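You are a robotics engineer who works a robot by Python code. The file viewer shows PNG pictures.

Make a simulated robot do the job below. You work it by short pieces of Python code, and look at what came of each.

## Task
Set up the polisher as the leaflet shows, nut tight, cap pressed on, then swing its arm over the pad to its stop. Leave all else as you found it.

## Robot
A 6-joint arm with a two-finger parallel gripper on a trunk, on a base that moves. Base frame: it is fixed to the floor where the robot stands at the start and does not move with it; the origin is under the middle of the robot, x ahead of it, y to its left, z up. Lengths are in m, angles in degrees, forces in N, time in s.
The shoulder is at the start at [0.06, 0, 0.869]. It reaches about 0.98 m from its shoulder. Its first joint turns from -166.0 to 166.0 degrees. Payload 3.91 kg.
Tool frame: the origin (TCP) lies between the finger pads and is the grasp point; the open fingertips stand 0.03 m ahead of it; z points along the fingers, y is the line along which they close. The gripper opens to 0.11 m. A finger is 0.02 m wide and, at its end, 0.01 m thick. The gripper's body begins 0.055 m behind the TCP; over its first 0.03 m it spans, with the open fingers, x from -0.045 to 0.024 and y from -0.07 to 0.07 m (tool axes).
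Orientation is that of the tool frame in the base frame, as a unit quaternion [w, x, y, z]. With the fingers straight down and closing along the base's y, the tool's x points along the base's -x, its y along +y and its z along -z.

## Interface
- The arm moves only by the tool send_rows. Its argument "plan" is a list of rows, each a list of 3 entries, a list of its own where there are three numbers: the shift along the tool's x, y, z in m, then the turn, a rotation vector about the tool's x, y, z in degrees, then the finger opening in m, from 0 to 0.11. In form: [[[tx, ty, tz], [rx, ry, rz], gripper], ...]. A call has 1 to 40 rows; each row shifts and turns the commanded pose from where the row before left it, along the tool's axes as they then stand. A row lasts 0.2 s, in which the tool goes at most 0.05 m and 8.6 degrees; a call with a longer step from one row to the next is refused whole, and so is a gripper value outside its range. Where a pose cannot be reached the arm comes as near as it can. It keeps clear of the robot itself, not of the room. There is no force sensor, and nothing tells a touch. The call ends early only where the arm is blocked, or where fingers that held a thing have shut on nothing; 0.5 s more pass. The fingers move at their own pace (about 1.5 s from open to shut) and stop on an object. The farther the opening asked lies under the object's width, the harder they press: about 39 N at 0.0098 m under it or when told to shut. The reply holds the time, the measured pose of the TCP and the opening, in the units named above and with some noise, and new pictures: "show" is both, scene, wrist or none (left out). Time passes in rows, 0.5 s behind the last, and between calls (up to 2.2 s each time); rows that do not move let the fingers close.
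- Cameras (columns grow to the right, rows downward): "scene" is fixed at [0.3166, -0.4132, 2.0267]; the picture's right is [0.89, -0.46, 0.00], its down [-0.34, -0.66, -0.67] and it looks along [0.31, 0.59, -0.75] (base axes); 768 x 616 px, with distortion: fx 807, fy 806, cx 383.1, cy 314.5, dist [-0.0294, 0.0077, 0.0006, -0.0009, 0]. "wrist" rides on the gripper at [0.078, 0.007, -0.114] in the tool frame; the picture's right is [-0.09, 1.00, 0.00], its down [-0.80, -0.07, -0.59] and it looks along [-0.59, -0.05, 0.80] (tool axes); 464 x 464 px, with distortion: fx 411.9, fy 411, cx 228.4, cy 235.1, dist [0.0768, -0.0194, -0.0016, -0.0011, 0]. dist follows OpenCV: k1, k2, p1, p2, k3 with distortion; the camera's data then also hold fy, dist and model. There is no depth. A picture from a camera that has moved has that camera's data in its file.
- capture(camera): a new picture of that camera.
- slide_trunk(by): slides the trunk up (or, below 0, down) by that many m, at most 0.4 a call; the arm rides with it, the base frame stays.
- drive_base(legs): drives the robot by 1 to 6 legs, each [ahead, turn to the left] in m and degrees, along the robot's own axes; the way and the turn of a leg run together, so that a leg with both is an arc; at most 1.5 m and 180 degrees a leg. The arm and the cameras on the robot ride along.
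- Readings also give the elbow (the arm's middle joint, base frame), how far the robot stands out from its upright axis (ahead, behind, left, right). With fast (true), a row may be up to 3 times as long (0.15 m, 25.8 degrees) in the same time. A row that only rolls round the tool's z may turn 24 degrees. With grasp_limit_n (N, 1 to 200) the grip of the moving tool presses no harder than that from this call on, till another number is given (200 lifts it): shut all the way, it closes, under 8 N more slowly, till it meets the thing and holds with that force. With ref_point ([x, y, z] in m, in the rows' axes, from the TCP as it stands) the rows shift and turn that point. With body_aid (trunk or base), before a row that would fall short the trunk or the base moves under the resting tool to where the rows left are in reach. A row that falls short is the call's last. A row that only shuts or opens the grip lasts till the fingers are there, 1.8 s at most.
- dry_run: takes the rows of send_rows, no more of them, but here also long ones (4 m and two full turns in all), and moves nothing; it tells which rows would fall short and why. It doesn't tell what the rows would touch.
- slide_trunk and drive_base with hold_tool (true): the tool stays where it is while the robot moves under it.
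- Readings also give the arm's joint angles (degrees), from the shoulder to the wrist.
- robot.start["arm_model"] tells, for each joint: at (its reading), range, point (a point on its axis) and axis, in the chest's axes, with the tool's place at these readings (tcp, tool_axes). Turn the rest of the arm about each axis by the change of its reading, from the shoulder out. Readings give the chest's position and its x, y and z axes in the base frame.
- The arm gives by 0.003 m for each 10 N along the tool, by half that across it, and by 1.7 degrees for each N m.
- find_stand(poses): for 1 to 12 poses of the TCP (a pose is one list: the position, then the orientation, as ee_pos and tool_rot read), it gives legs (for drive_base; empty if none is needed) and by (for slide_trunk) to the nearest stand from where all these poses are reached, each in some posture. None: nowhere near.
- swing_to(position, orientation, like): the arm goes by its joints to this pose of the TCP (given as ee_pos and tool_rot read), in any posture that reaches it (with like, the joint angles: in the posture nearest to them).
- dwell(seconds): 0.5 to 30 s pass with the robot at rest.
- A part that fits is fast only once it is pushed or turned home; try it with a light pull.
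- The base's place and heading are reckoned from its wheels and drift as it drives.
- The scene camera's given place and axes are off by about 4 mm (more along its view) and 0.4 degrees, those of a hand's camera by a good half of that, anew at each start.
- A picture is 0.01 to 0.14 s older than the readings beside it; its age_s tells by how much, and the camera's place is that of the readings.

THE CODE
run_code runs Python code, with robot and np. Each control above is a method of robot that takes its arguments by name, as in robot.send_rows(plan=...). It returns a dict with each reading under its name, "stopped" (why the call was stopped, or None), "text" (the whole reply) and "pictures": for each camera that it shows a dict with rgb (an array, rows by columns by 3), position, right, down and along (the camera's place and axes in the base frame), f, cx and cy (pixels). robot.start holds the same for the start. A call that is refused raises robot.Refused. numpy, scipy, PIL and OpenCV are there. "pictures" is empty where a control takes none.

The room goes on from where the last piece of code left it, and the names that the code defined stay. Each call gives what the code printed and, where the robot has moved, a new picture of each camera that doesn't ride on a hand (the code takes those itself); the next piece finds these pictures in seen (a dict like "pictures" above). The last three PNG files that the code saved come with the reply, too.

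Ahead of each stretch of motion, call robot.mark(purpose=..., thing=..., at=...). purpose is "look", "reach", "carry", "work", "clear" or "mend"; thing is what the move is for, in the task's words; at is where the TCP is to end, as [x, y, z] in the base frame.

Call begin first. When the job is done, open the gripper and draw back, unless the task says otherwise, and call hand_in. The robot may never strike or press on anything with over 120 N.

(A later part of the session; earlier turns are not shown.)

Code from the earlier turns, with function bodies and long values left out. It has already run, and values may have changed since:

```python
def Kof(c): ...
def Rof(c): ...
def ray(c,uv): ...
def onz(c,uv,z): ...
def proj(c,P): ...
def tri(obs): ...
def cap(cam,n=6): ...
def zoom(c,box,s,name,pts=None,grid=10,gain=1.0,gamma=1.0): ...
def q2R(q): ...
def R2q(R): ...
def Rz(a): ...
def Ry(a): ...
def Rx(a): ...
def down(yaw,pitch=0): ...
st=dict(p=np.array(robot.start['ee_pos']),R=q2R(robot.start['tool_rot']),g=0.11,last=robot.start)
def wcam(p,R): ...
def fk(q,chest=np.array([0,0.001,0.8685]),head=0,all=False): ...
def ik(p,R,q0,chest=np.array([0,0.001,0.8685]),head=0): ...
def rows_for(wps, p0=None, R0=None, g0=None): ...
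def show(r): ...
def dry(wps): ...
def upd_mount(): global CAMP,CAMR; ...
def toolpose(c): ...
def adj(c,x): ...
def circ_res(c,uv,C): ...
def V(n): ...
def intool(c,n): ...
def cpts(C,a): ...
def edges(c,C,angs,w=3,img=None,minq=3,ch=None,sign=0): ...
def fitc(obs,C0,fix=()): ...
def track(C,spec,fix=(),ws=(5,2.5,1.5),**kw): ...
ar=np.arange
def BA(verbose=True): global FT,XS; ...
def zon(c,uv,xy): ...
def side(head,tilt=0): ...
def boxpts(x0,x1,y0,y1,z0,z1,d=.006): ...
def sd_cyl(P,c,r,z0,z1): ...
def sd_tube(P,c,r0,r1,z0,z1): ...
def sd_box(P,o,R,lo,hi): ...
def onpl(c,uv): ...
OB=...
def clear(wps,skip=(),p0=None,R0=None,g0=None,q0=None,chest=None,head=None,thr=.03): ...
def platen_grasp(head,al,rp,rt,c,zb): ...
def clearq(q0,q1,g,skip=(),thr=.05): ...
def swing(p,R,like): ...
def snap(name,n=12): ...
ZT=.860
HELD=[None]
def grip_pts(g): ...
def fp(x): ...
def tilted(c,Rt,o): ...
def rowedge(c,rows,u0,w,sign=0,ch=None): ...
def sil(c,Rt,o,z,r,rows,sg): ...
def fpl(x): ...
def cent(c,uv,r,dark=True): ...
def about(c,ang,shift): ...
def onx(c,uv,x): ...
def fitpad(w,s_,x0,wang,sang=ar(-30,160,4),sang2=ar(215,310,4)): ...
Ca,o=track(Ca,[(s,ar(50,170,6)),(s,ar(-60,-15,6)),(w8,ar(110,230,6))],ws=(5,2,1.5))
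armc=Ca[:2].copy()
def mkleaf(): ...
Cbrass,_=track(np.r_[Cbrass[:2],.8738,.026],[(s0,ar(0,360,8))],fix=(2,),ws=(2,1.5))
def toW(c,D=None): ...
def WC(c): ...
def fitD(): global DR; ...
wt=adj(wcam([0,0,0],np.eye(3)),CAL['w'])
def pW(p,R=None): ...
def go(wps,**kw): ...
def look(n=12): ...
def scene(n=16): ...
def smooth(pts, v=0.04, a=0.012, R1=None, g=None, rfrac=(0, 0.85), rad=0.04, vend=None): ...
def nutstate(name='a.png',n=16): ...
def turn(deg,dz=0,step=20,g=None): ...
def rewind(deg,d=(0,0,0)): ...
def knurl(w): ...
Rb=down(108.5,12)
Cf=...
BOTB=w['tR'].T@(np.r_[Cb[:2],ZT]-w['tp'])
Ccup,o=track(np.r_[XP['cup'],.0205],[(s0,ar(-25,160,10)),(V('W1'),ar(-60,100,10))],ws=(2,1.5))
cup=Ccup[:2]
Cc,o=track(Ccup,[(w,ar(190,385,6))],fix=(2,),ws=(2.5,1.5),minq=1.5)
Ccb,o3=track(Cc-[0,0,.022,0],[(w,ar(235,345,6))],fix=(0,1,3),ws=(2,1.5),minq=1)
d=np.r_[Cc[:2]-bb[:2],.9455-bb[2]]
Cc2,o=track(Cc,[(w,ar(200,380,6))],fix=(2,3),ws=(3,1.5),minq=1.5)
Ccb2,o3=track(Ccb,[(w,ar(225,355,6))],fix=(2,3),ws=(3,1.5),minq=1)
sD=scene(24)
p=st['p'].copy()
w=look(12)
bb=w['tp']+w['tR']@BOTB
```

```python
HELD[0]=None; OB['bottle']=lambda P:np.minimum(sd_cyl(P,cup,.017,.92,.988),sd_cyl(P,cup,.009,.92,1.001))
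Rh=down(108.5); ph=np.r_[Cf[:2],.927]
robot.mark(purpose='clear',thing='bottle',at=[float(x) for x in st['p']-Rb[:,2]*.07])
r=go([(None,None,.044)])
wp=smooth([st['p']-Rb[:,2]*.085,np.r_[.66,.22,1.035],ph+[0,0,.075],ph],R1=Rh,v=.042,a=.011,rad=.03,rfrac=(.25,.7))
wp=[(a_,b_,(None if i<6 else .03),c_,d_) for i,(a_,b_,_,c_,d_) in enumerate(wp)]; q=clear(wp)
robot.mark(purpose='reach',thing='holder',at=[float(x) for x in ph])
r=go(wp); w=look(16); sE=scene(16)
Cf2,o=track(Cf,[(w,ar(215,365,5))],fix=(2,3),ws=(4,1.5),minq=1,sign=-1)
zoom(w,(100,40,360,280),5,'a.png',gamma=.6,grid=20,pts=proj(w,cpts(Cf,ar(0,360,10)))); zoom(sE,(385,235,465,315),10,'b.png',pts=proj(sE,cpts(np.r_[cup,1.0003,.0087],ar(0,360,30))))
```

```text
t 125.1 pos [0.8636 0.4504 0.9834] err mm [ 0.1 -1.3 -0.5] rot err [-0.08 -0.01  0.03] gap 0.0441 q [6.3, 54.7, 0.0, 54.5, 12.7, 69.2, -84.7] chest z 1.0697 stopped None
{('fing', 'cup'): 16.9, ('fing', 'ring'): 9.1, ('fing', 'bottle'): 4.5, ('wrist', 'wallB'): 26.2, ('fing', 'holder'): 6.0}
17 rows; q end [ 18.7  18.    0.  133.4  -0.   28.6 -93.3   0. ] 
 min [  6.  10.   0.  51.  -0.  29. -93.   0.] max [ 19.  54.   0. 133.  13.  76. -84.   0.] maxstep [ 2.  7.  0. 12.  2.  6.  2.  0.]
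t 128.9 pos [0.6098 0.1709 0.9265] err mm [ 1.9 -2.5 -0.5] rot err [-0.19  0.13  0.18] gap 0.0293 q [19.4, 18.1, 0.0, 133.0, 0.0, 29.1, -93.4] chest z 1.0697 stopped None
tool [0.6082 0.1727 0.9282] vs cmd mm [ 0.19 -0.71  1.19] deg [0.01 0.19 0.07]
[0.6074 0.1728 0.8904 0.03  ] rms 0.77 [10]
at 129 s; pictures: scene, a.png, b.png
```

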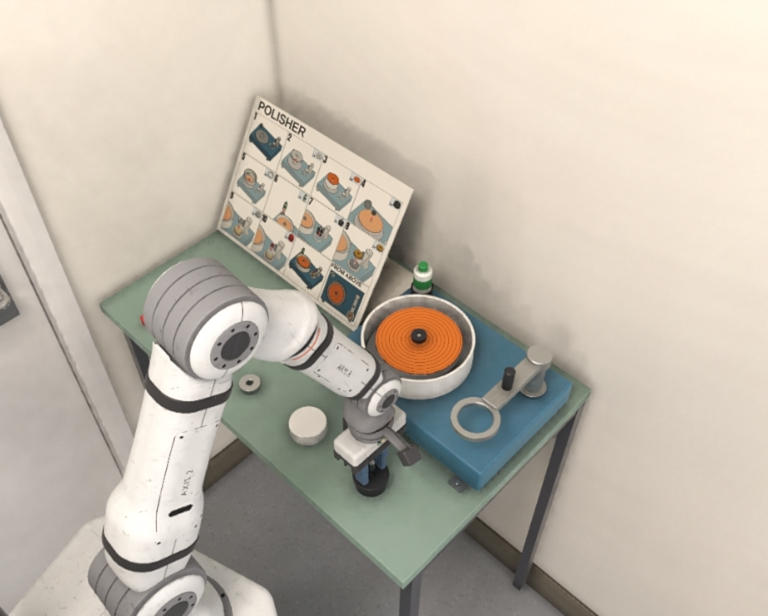

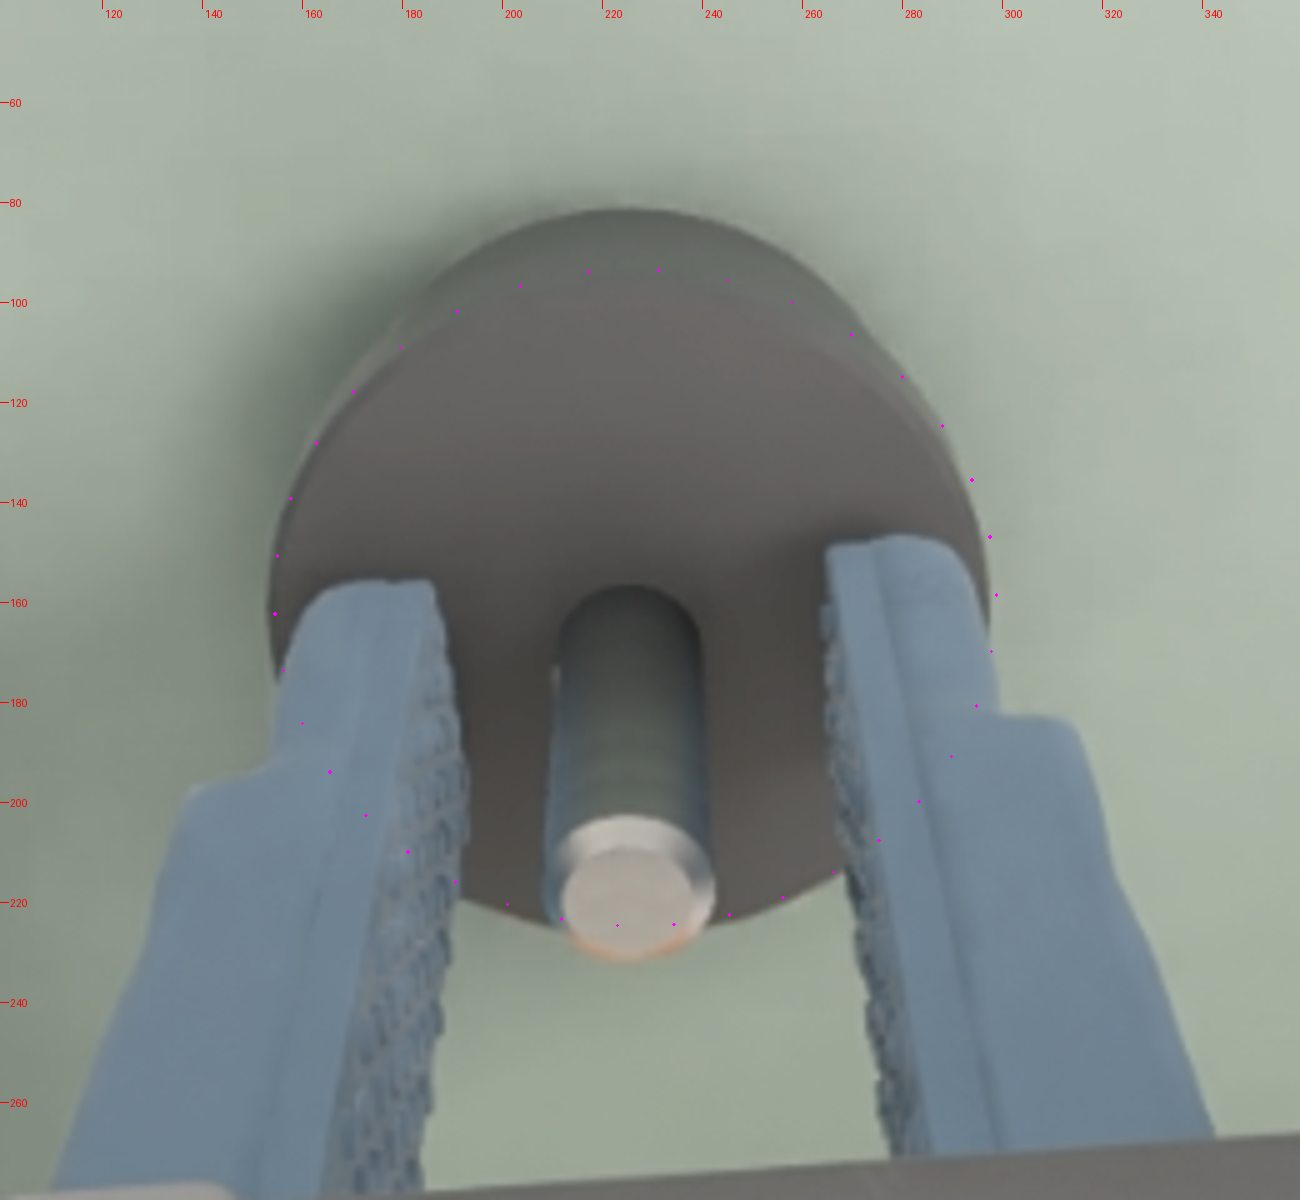

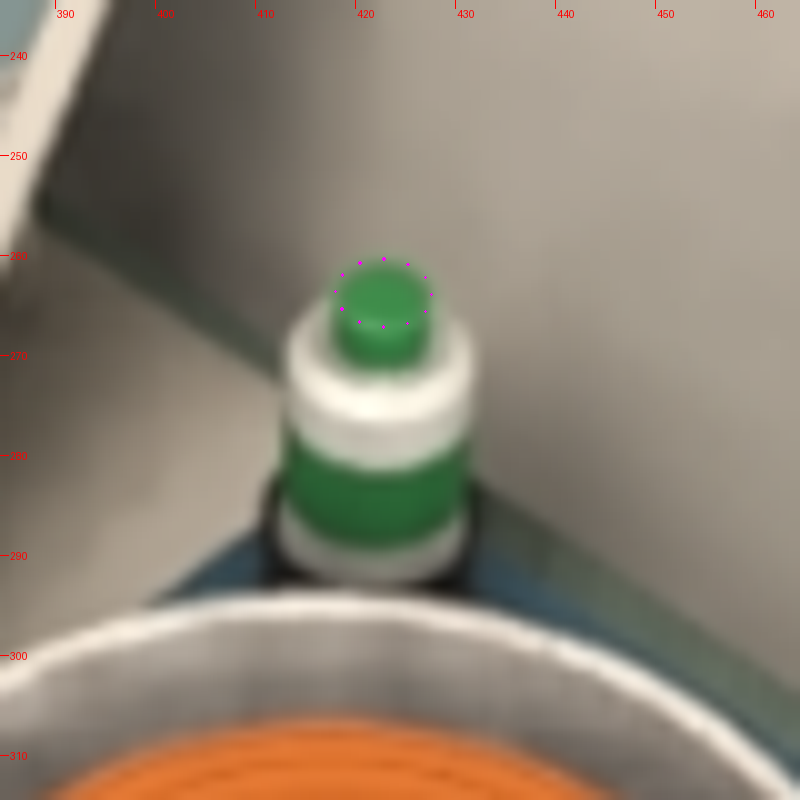

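```python
r=go([(None,None,0.0)],grasp_limit_n=200); w=look(16); wHg=w
Cf2,o=track(Cf,[(w,np.r_[ar(85,97,3),ar(122,135,3),ar(205,235,4),ar(-20,10,4)])],fix=(2,3),ws=(4,1.5),minq=1,sign=1)
Chb2,o=track(np.r_[Cf2[:2],.8615,.026],[(w,ar(240,340,5))],fix=(0,1,2),ws=(3,1.5),sign=1)
HB=w['tR'].T@(np.r_[Cf2[:2],ZT]-w['tp']); print(HB)
OB.pop('holder'); a=np.radians(ar(0,360,10)); HELD[0]=(HB+np.concatenate([np.c_[r_*np.cos(a),r_*np.sin(a),np.full(len(a),z_)] for z_,r_ in((0,.026),(-.022,.03),(-.03,.03))]),.012)
pa_=np.r_[armc,1.03]-Rh@HB
wp=smooth([np.r_[st['p'][:2],1.115],pa_+[0,0,.018],pa_],v=.035,a=.011,rad=.06); q=clear(wp)
if .009<r['finger_gap']<.013:
    robot.mark(purpose='carry',thing='holder',at=[float(pa_[0]),float(pa_[1]),float(pa_[2]-.048)])
    r=go(wp); w=look(20); sF=scene(20)
    hb=w['tp']+w['tR']@HB; print(hb)
    zoom(w,(100,0,360,280),5,'a.png',gamma=.6,grid=20,pts=proj(w,np.r_[cpts(Ca,ar(0,360,10)),cpts(np.r_[hb+[0,0,.0304],.03],ar(0,360,10))])); zoom(sF,(430,350,530,450),10,'b.png')
```

```text
t 130.1 pos [0.6098 0.1713 0.9265] err mm [ 1.8 -2.1 -0.5] rot err [-0.09  0.07  0.18] gap 0.0113 q [19.3, 18.1, 0.0, 133.0, 0.0, 29.1, -93.4] chest z 1.0697 stopped None
tool [0.608  0.173  0.9282] vs cmd mm [ 0.05 -0.4   1.18] deg [0.01 0.16 0.06]
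[0.6076 0.1734 0.8904 0.03  ] rms 0.51 [20]
[0.6076 0.1734 0.8615 0.0264] rms 0.30 [19]
[-0.0005  0.0001  0.0682]
{('held', 'table'): 3.0, ('held', 'arm'): 23.6}
14 rows; q end [  28.3   19.7    0.    96.6   -0.    63.6 -102.9    0. ] 
 min [  19.    2.    0.   96.   -0.   30. -103.    0.] max [ 28.  20.   0. 133.  -0.  65. -93.   0.] maxstep [2. 4. 0. 5. 0. 6. 2. 0.]
t 133.5 pos [0.769  0.1277 1.0974] err mm [ 1.7  0.6 -0.8] rot err [-0.19  0.13  0.18] gap 0.0113 q [28.6, 20.0, 0.0, 96.2, 0.0, 64.0, -102.6] chest z 1.0697 stopped None
tool [0.7672 0.1288 1.0977] vs cmd mm [-0.14  1.59 -0.53] deg [-0.01  0.16 -0.03]
[0.7667 0.1292 1.0295]
at 133 s; pictures: scene, a.png, b.png
```

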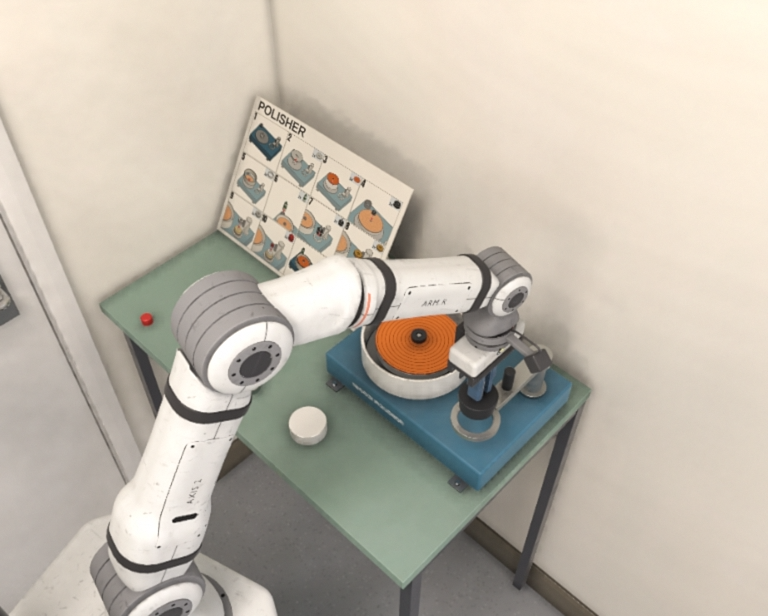

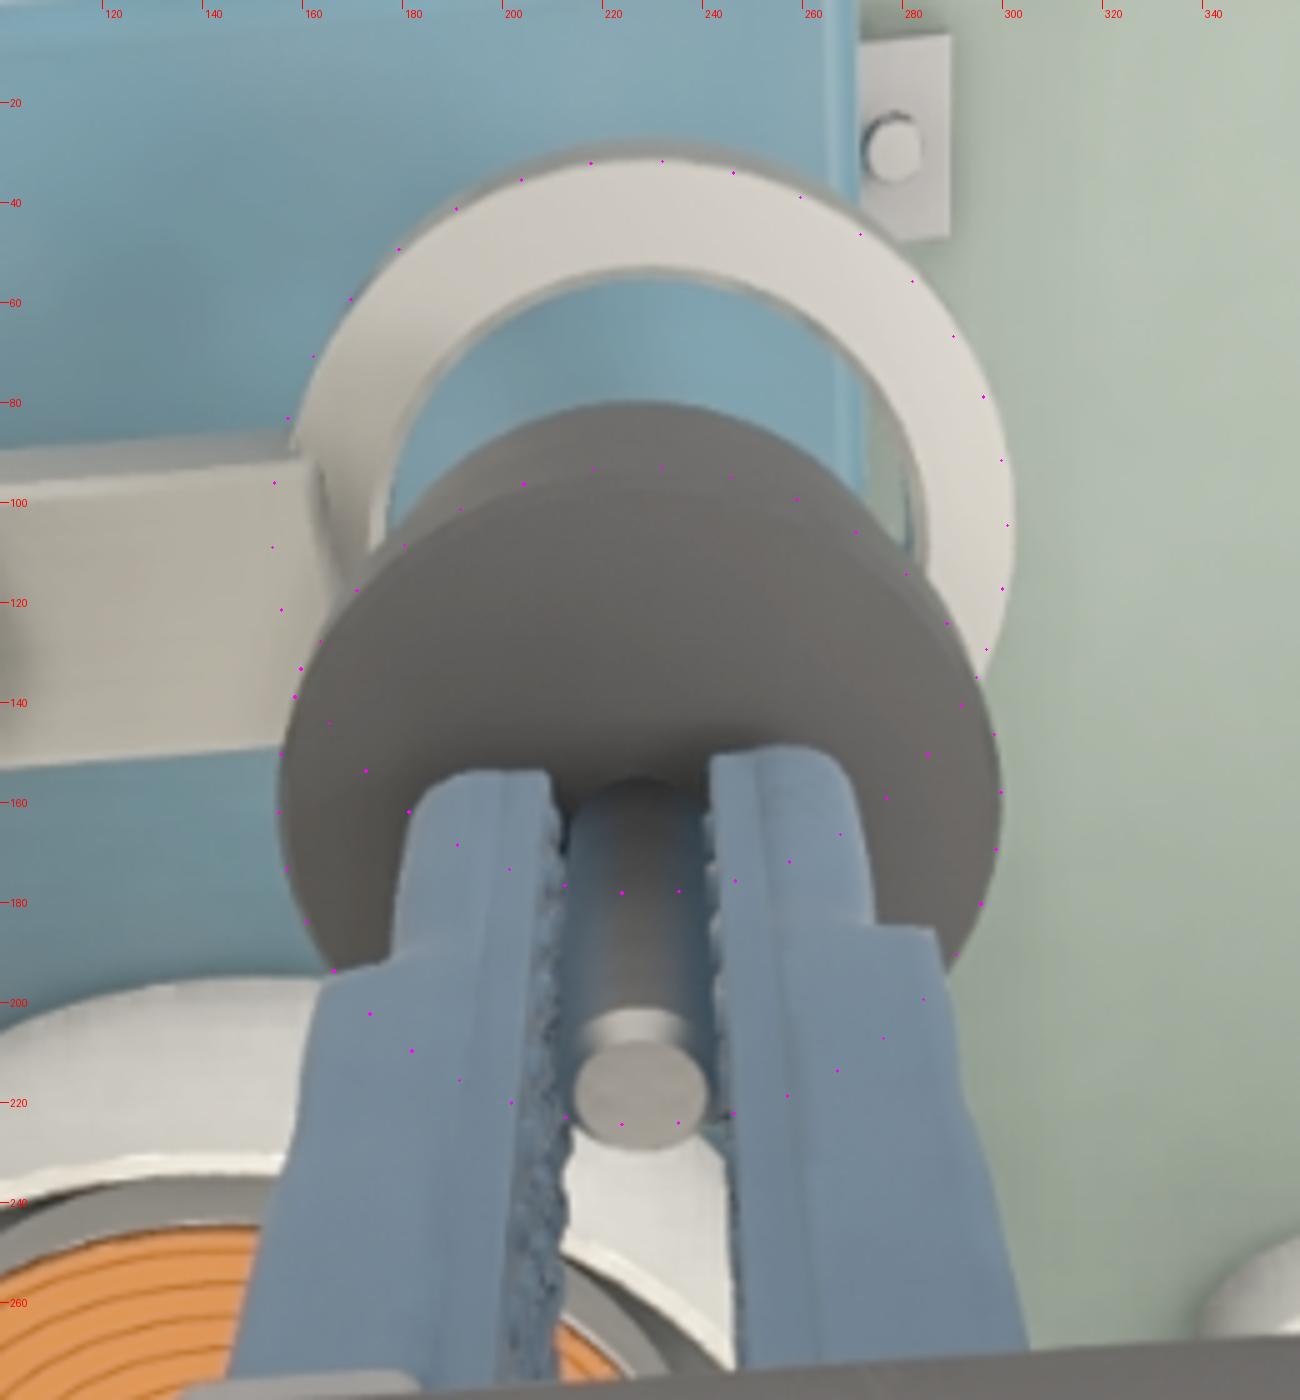

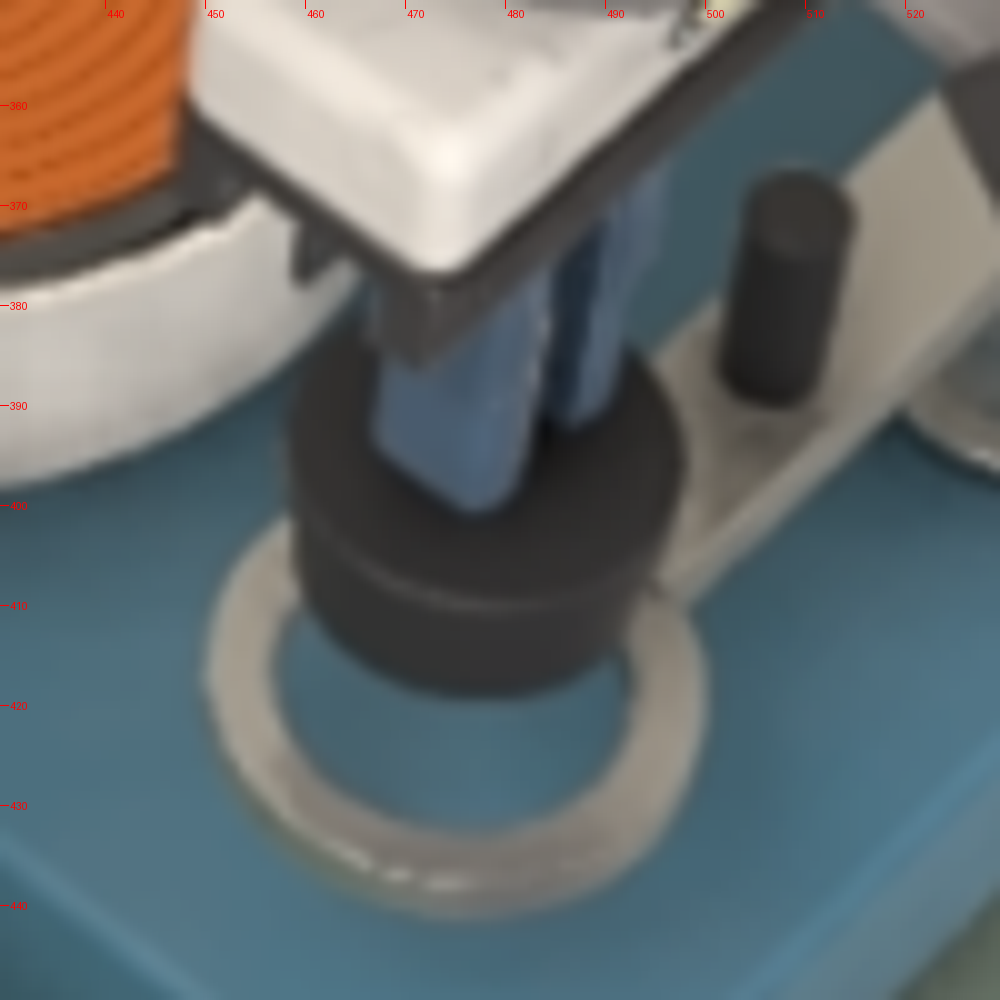

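```python
Ca2,o=track(Ca,[(w,ar(195,360,5))],fix=(2,),ws=(2.5,1.5),sign=-1,ch=(1,0,0))
Ci2,o=track(Ca2-[0,0,0,.0105],[(w,ar(235,350,5))],fix=(0,1,2),ws=(1.5,1.5),sign=1,ch=(1,0,-1))
d=np.r_[Ca2[:2]-hb[:2],1.007-hb[2]]; print(d)
r=go(smooth([st['p']+d],v=.008,a=.005)); w=look(20); sF=scene(20)
hb=w['tp']+w['tR']@HB
Ca3,o=track(Ca2,[(w,ar(205,360,5))],fix=(2,3),ws=(2.5,1.5),sign=-1,ch=(1,0,0)); print('foot',hb,'off',(hb[:2]-Ca3[:2])*1e3)
Cs_,o=track(np.r_[hb+[0,0,.0015],.026],[(sF,ar(160,300,8))],fix=(2,),ws=(2,1.5),sign=1); print('scene off',(Cs_[:2]-armc)*1e3)
zoom(w,(130,30,330,200),6,'a.png',gamma=.6,grid=20); zoom(sF,(430,360,530,450),10,'b.png',pts=o[0])
```

```text
[0.7662 0.1273 1.0039 0.0381] rms 0.14 [33]
[0.7662 0.1273 1.0039 0.0279] rms 0.26 [23]
[-0.0005 -0.0019 -0.0225]
t 134.8 pos [0.7704 0.1248 1.074 ] err mm [ 3.7 -0.5 -1.7] rot err [-0.19  0.13  0.18] gap 0.0113 q [29.0, 21.2, 0.0, 98.3, 0.0, 60.7, -103.0] chest z 1.0697 stopped None
tool [0.7671 0.1259 1.0742] vs cmd mm [ 0.27  0.65 -1.53] deg [-0.01  0.24  0.01]
[0.7666 0.1275 1.0039 0.0381] rms 0.20 [31]
foot [0.7665 0.1264 1.006 ] off [-0.0375 -1.1273]
[0.7706 0.13   1.0075 0.0297] rms 0.39 [16]
scene off [3.5762 2.3992]
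at 135 s; pictures: scene, a.png, b.png
```

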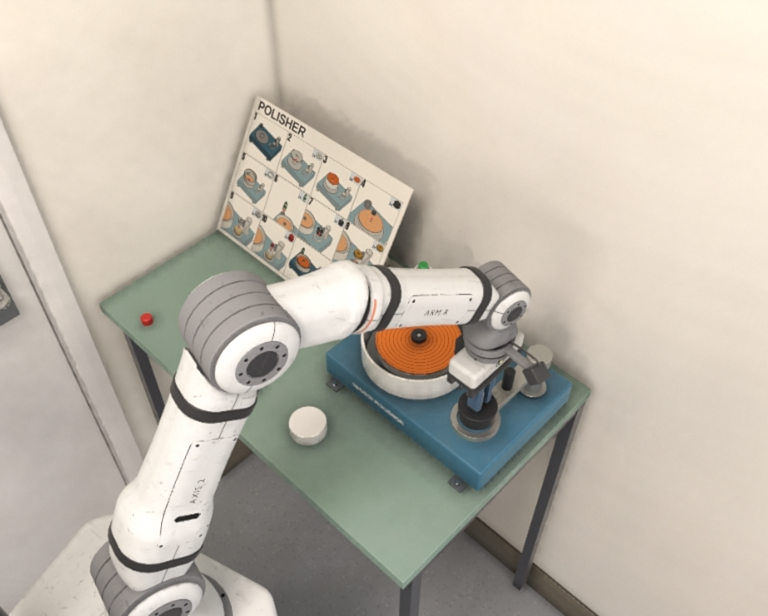

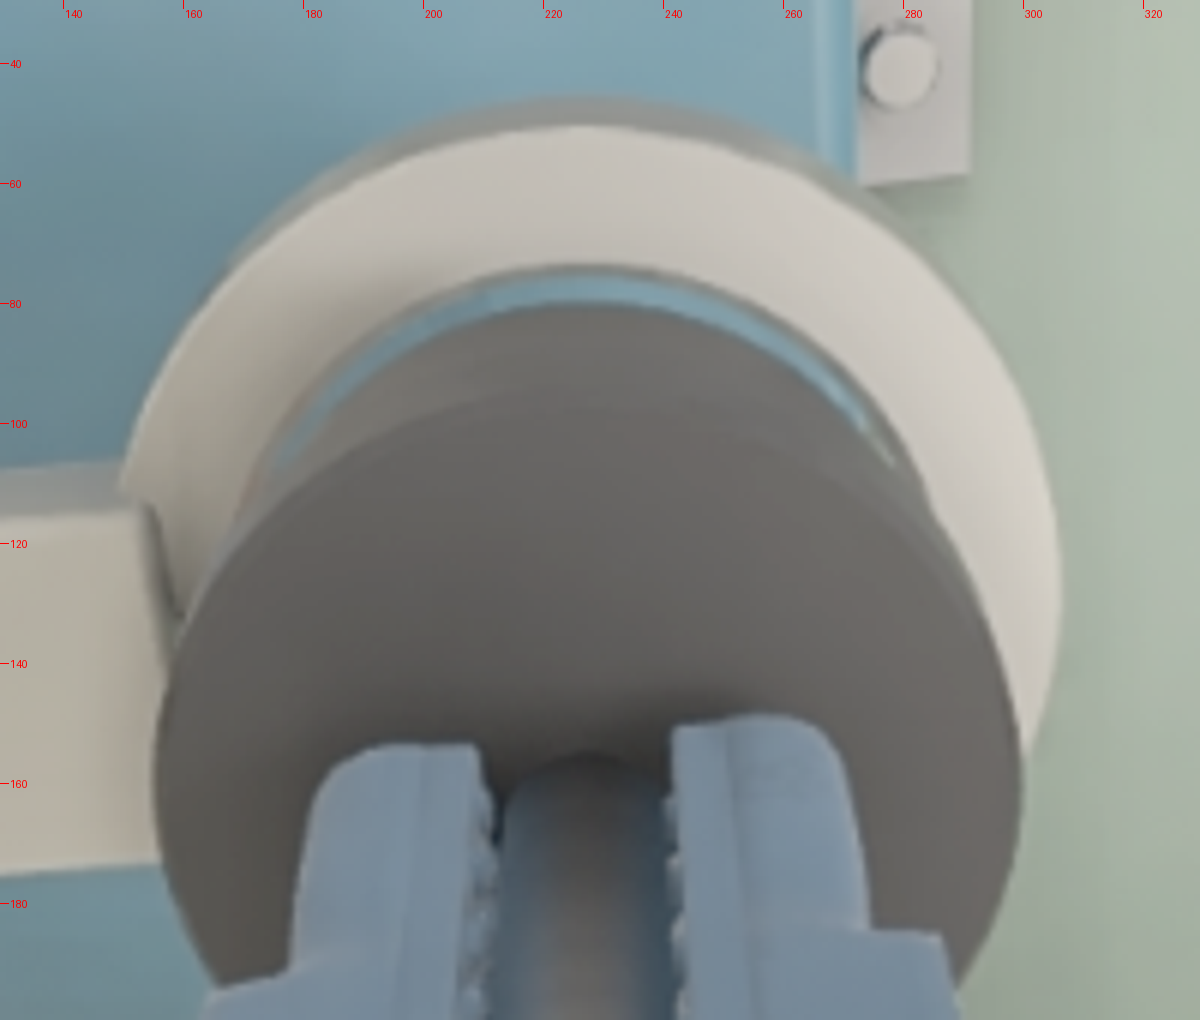

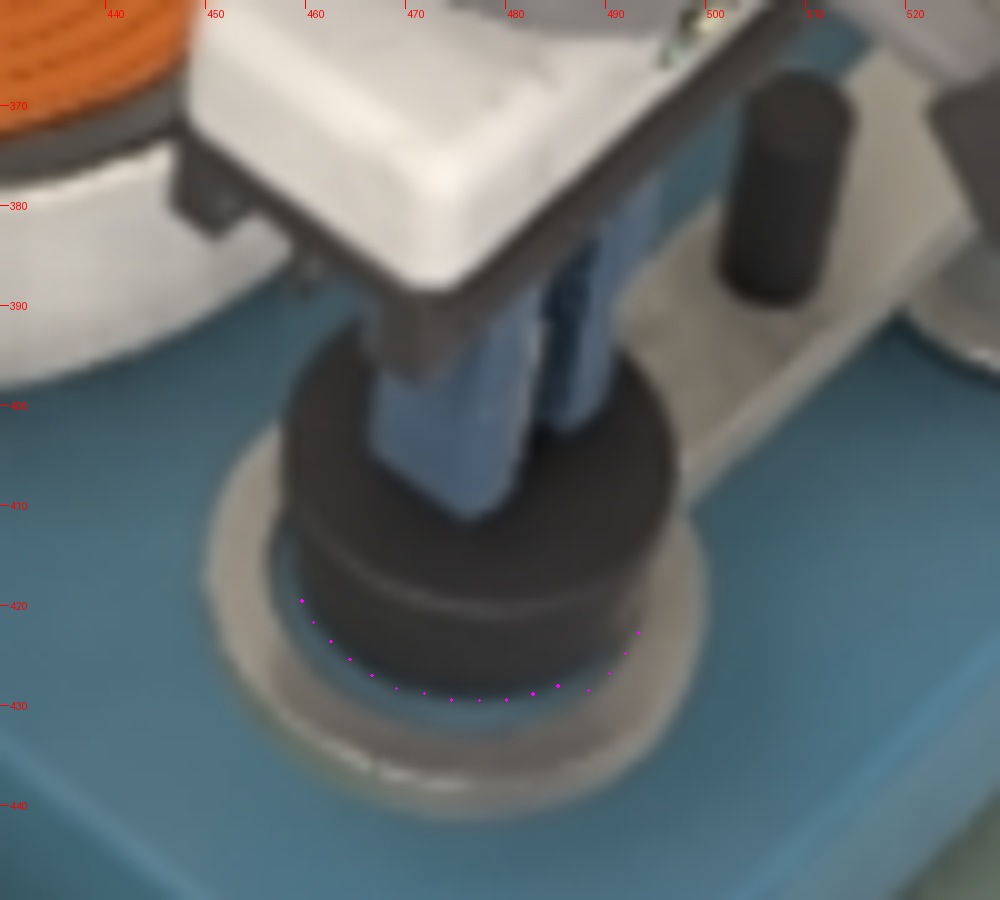

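```python
p=st['p'].copy()
r=go([(p+[-.0003,.0009,-.002],None,None),(p+[-.0003,.0009,-.0245],None,None,.0035)]); w=look(16)
hb=w['tp']+w['tR']@HB; print(hb)
Ca4,o=track(Ca3,[(w,ar(175,360,4))],fix=(3,),ws=(3,1.5),sign=-1,ch=(1,0,0)); print('foot below ring top mm',(Ca4[2]-hb[2])*1e3,(hb[:2]-Ca4[:2])*1e3)
zoom(w,(110,40,350,240),5,'a.png',gamma=.6,grid=20)
```

```text
t 136.9 pos [0.768  0.1252 1.0502] err mm [ 1.5 -1.  -1. ] rot err [-0.19  0.13  0.18] gap 0.0113 q [28.9, 22.5, 0.0, 100.2, 0.0, 57.5, -102.9] chest z 1.0697 stopped None
tool [0.7665 0.1266 1.0506] vs cmd mm [ 0.05  0.45 -0.64] deg [-0.09  0.24  0.1 ]
[0.766  0.127  0.9824]
[0.7663 0.1276 1.0033 0.0381] rms 0.23 [46]
foot below ring top mm 20.91109682302217 [-0.2658 -0.6543]
at 137 s; pictures: scene, a.png
```

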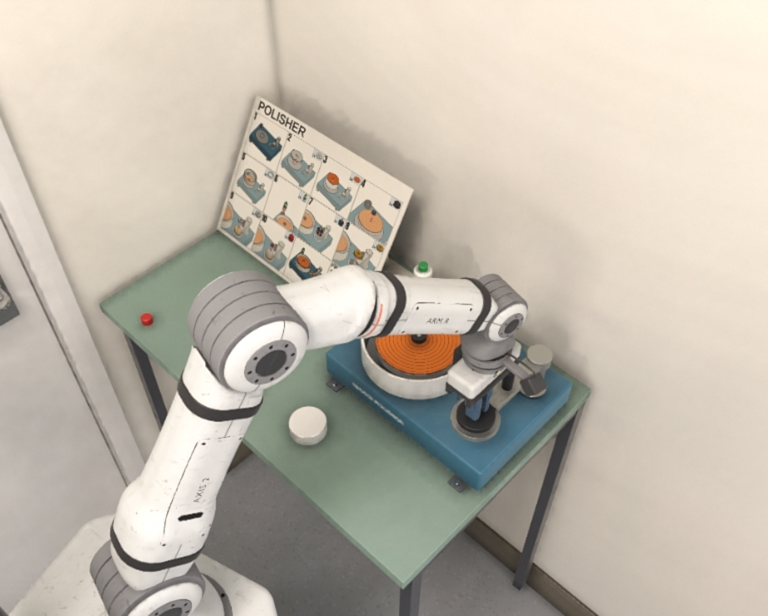

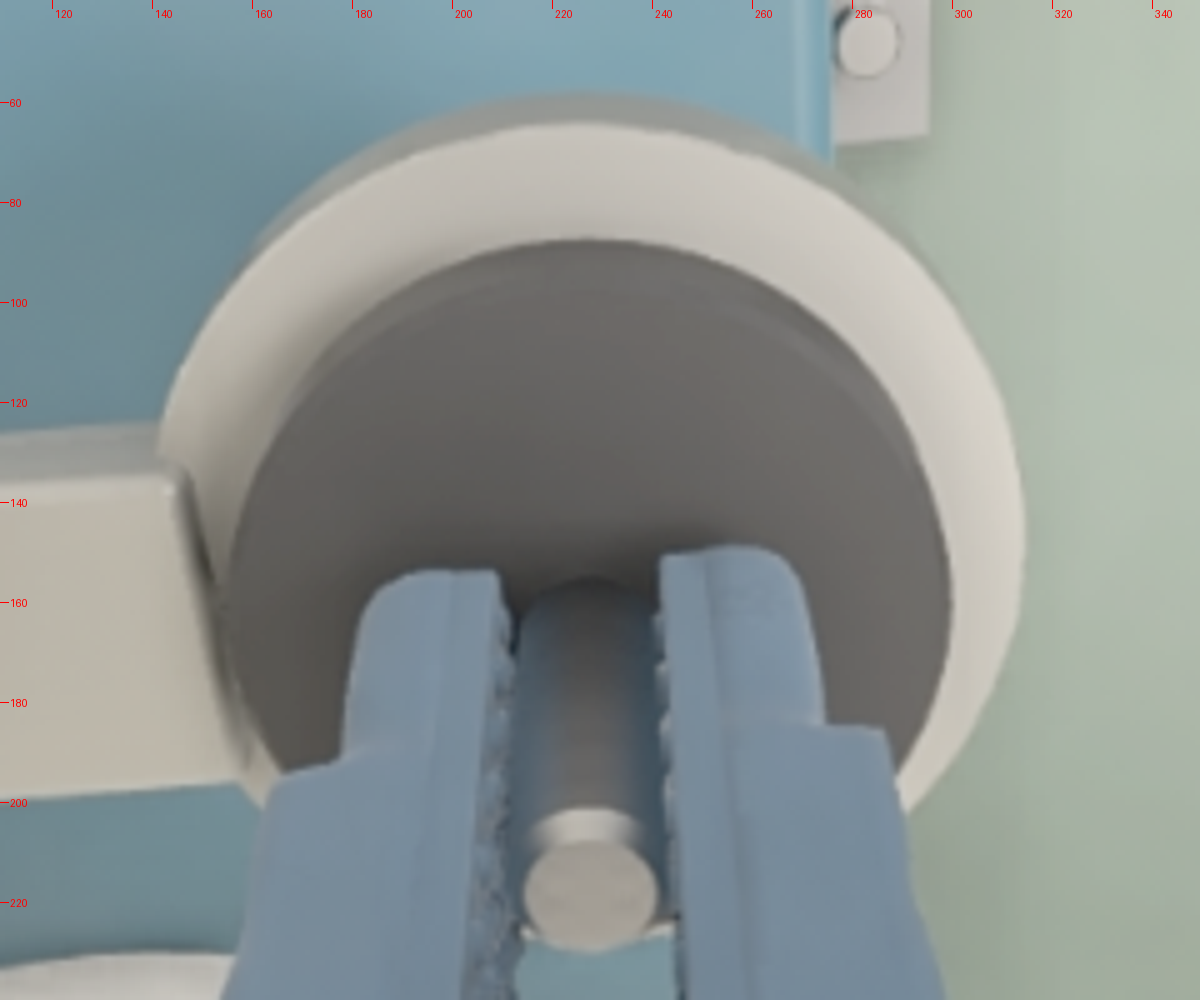

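```python
r=go([(st['p']+[0,0,-.0012],None,None)])
robot.mark(purpose='clear',thing='holder',at=[float(x) for x in st['p']+[0,0,.05]])
r=go([(None,None,.03)]); w=look(16); wH=w; HELD[0]=None
Ca5,o=track(Ca4,[(w,ar(200,360,4))],fix=(3,),ws=(3,1.5),sign=-1,ch=(1,0,0))
zoom(w,(110,40,350,240),5,'b.png',gamma=.6,grid=20)
OB['holder']=lambda P:np.minimum(sd_cyl(P,armc,.03,.98,1.013),sd_cyl(P,armc,.006,1,1.051))
pw=np.r_[Cbrass[:2],.8945]
wp=smooth([st['p']+[0,0,.06],np.r_[.66,.27,1.08],pw+[0,0,.07],pw],v=.045,a=.012,rad=.03,g=.068); q=clear(wp)
robot.mark(purpose='reach',thing='brass weight',at=[float(x) for x in pw])
r=go(wp); w=look(16); sG=scene(24)
Cw,o=track(Cbrass,[(w,ar(60,160,4))],fix=(2,3),ws=(6,2,1.5),sign=-1,ch=(1,0,-1)); print(w['tR'].T@(Cw[:3]-w['tp']))
zoom(w,(110,60,350,260),5,'a.png',grid=20,pts=o[0]); zoom(sG,(440,365,520,445),12,'c.png',gamma=.7,pts=proj(sG,np.r_[cpts(np.r_[armc,1.0123,.03],ar(0,360,15)),cpts(np.r_[armc,1.05,.005],ar(0,360,45))]))
```

```text
t 137.4 pos [0.7672 0.1247 1.0502] err mm [ 0.8 -1.5  0.2] rot err [0.07 0.09 0.18] gap 0.0113 q [29.0, 22.5, 0.0, 100.3, 0.1, 57.3, -103.1] chest z 1.0697 stopped None
t 138.2 pos [0.7673 0.1247 1.05  ] err mm [ 0.9 -1.5 -0. ] rot err [0.07 0.09 0.18] gap 0.0305 q [29.0, 22.6, 0.0, 100.2, 0.1, 57.3, -103.1] chest z 1.0697 stopped None
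tool [0.7676 0.1251 1.0495] vs cmd mm [ 1.1  -1.07 -0.5 ] deg [0.04 0.15 0.05]
[0.7672 0.1266 1.0027 0.0381] rms 0.20 [40]
{('fing', 'arm'): 16.5, ('fing', 'holder'): 11.9, ('fing', 'brass'): 8.1, ('fing', 'table'): 4.5}
19 rows; q end [-29.6  33.9   0.  111.1   0.   35.  -45.    0. ] 
 min [ -30.   12.    0.   98.   -0.   35. -103.    0.] max [ 28.  34.   0. 115.   0.  64. -45.   0.] maxstep [5. 3. 0. 4. 0. 3. 5. 0.]
t 142.5 pos [0.4723 0.5189 0.8932] err mm [-0.6 -2.8 -1.3] rot err [0.07 0.09 0.18] gap 0.0682 q [-29.0, 33.9, 0.0, 111.2, 0.3, 34.9, -45.2] chest z 1.0697 stopped None
tool [0.4713 0.5206 0.892 ] vs cmd mm [-1.6  -1.21 -2.47] deg [0.07 0.1  0.05]
[0.4732 0.5204 0.8738 0.0258] rms 0.09 [25]
[ 0.0008 -0.0018  0.0182]
at 143 s; pictures: scene, b.png, a.png, c.png
```

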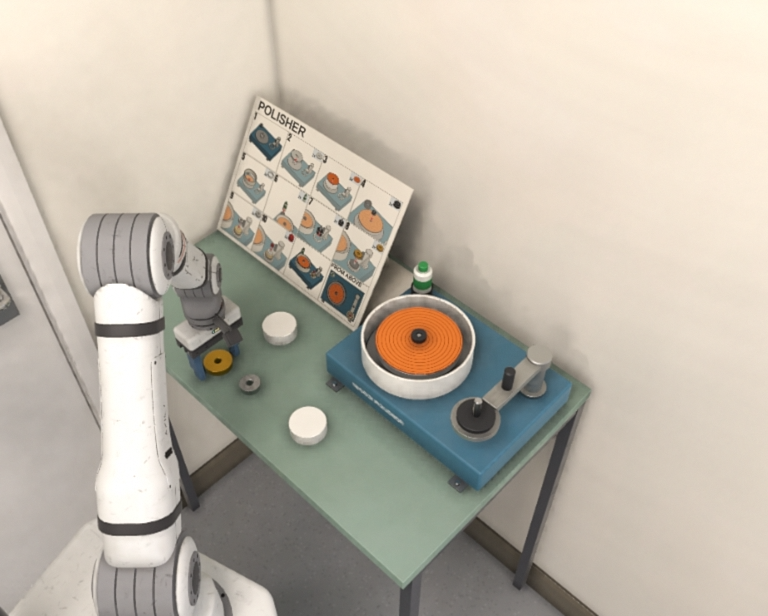

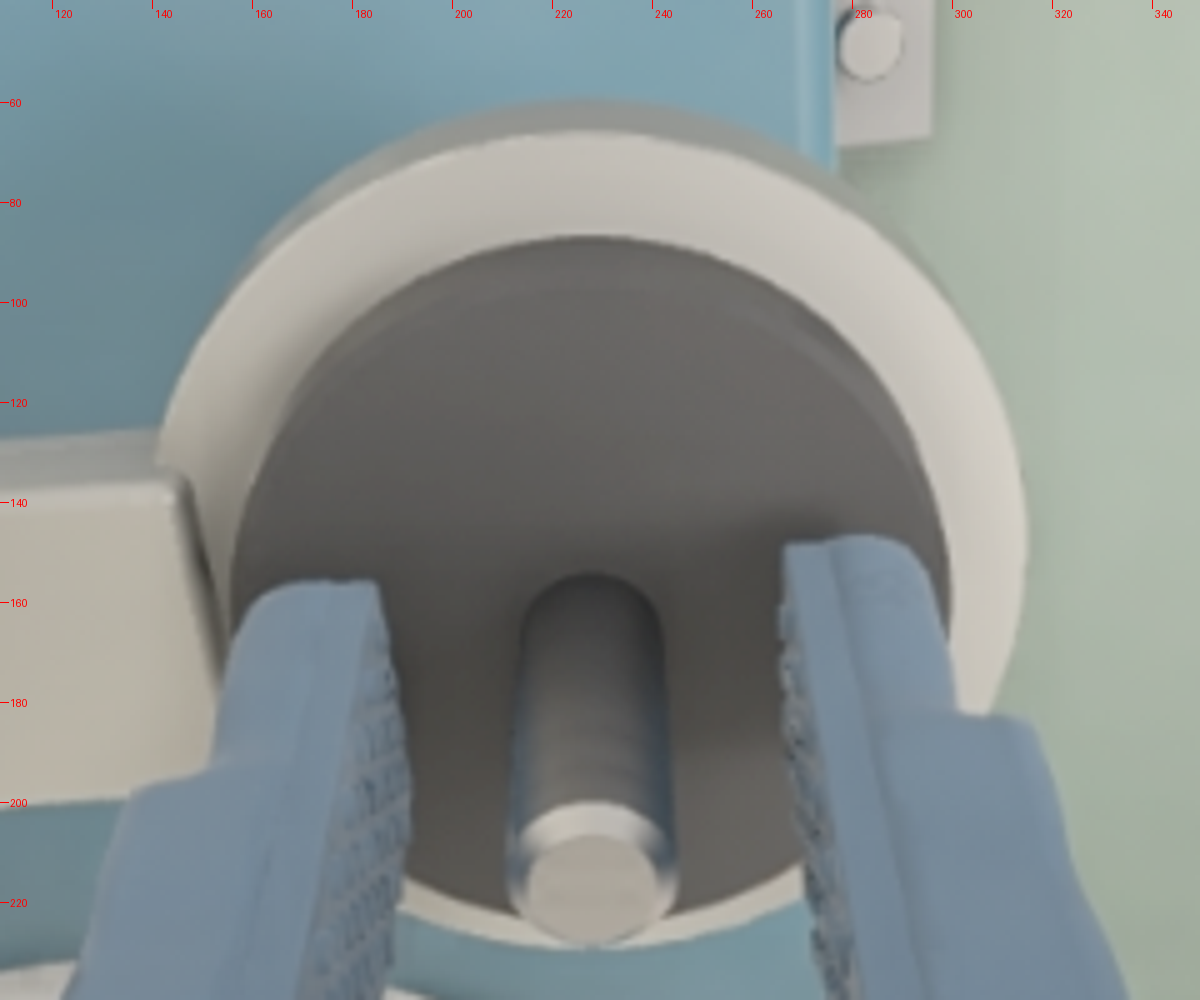

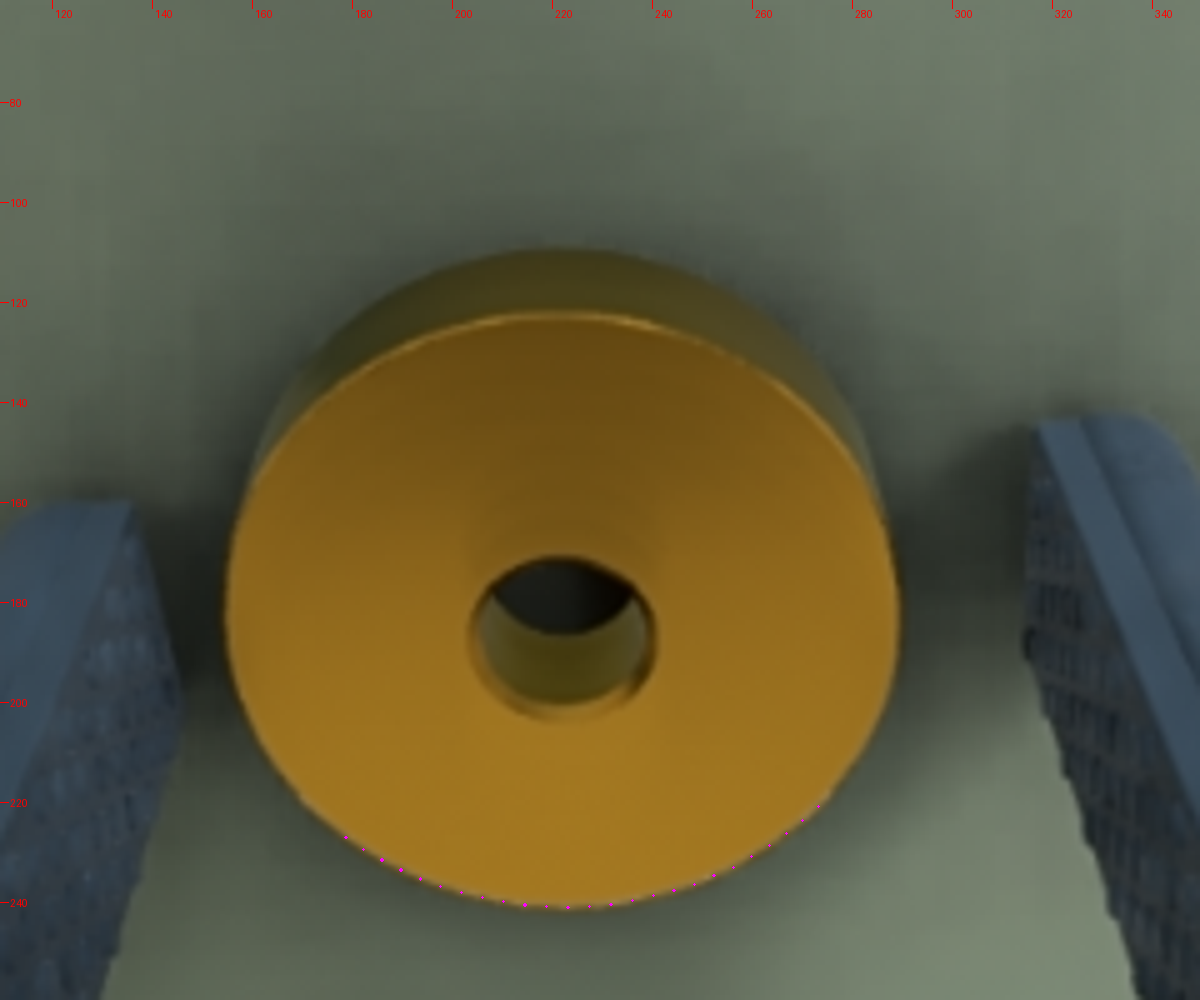

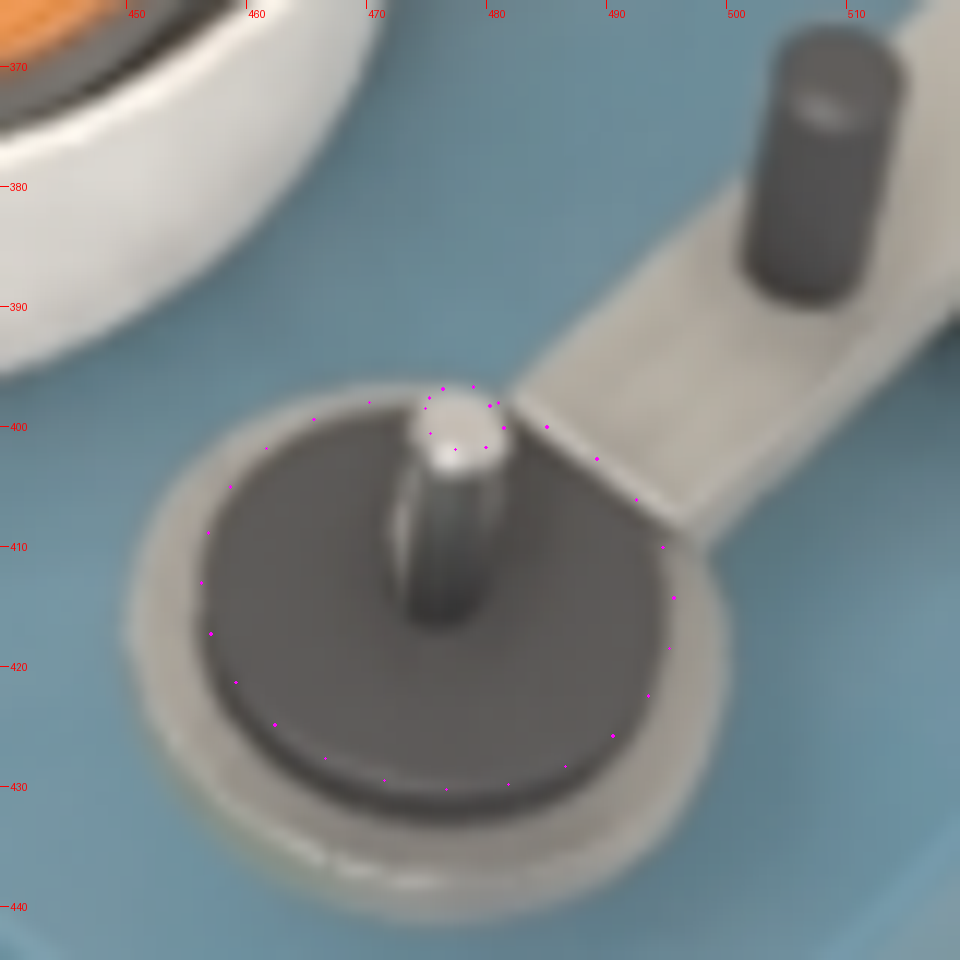

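```python
Cfl,o=track(np.r_[Ca5[:2],Ca5[2]+.0004,.03],[(wH,ar(225,355,4))],fix=(2,),ws=(4,1.5),sign=1)
Cft,o=track(np.r_[Cfl[:2],Ca5[2]+.008,Cfl[3]],[(wH,np.r_[ar(78,92,2),ar(127,140,2)])],fix=(0,1,3),ws=(3,1.5),sign=1)
ptop=zon(wH,(227.7,217.6),Cfl[:2]); dpin=ptop-Ca5[:3]; print('pin top',ptop,dpin)
r=go([(st['p']+[.0016,0,.0003],None,.06),(None,None,0.0)]); w=look(16)
def inhand(w,C0,angs,fix=(3,),**kw):
    wt['rgb']=w['rgb']; return track(C0,[(wt,angs)],fix=fix,ws=(6,2,1.5),**kw)
Ct,o=inhand(w,[0,0,.019,.026],np.r_[ar(115,246,3)],sign=-1,ch=(1,0,-1))
OB.pop('brass'); a=np.radians(ar(0,360,10)); HELD[0]=(np.c_[.026*np.cos(a),.026*np.sin(a),np.full(len(a),.033)],.052)
pa_=np.r_[armc+dpin[:2],1.10]
wp=smooth([st['p']+[0,0,.13],np.r_[.64,.27,1.115],pa_+[0,0,.025],pa_],v=.045,a=.012,rad=.05); q=clear(wp)
if .049<r['finger_gap']<.053:
    robot.mark(purpose='carry',thing='brass weight',at=[float(pa_[0]),float(pa_[1]),1.045])
    r=go(wp); w=look(20); sF=scene(20)
    zoom(w,(100,0,360,280),5,'a.png',gamma=.7,grid=20,pts=proj(w,np.r_[cpts(Ca,ar(0,360,10))])); zoom(sF,(430,350,530,450),10,'b.png')
```

```text
[0.7669 0.1257 1.0031 0.0298] rms 0.25 [33]
[0.7669 0.1257 1.0117 0.0298] rms 0.12 [14]
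pin top [0.767  0.1258 1.0499] [-0.0001 -0.0008  0.0472]
t 143.6 pos [0.4749 0.5194 0.8933] err mm [ 0.4 -2.3 -1.5] rot err [0.07 0.09 0.18] gap 0.0513 q [-28.7, 33.9, 0.0, 111.0, 0.2, 35.0, -45.5] chest z 1.0697 stopped None
tool [0.4738 0.5194 0.8936] vs cmd mm [-0.71 -2.36 -1.22] deg [0.08 0.18 0.09]
[-0.0018  0.0002  0.0212  0.026 ] rms 0.07 [44]
{('fing', 'table'): 9.5, ('held', 'table'): 6.5, ('fing', 'holder'): 27.3, ('held', 'holder'): 25.0}
19 rows; q end [  28.3   19.6    0.    96.6   -0.    63.9 -102.9    0. ] 
 min [ -29.    8.    0.   95.   -0.   36. -103.    0.] max [ 28.  33.   0. 113.   0.  67. -45.   0.] maxstep [6. 4. 0. 4. 0. 6. 6. 0.]
t 147.9 pos [0.7671 0.1265 1.098 ] err mm [ 0.2 -0.2 -2. ] rot err [0.07 0.09 0.18] gap 0.0513 q [28.8, 19.8, 0.0, 96.2, 0.1, 64.1, -102.9] chest z 1.0697 stopped None
tool [0.7671 0.1283 1.0987] vs cmd mm [ 0.17  1.53 -1.27] deg [0.13 0.13 0.09]
at 148 s; pictures: scene, a.png, b.png
```

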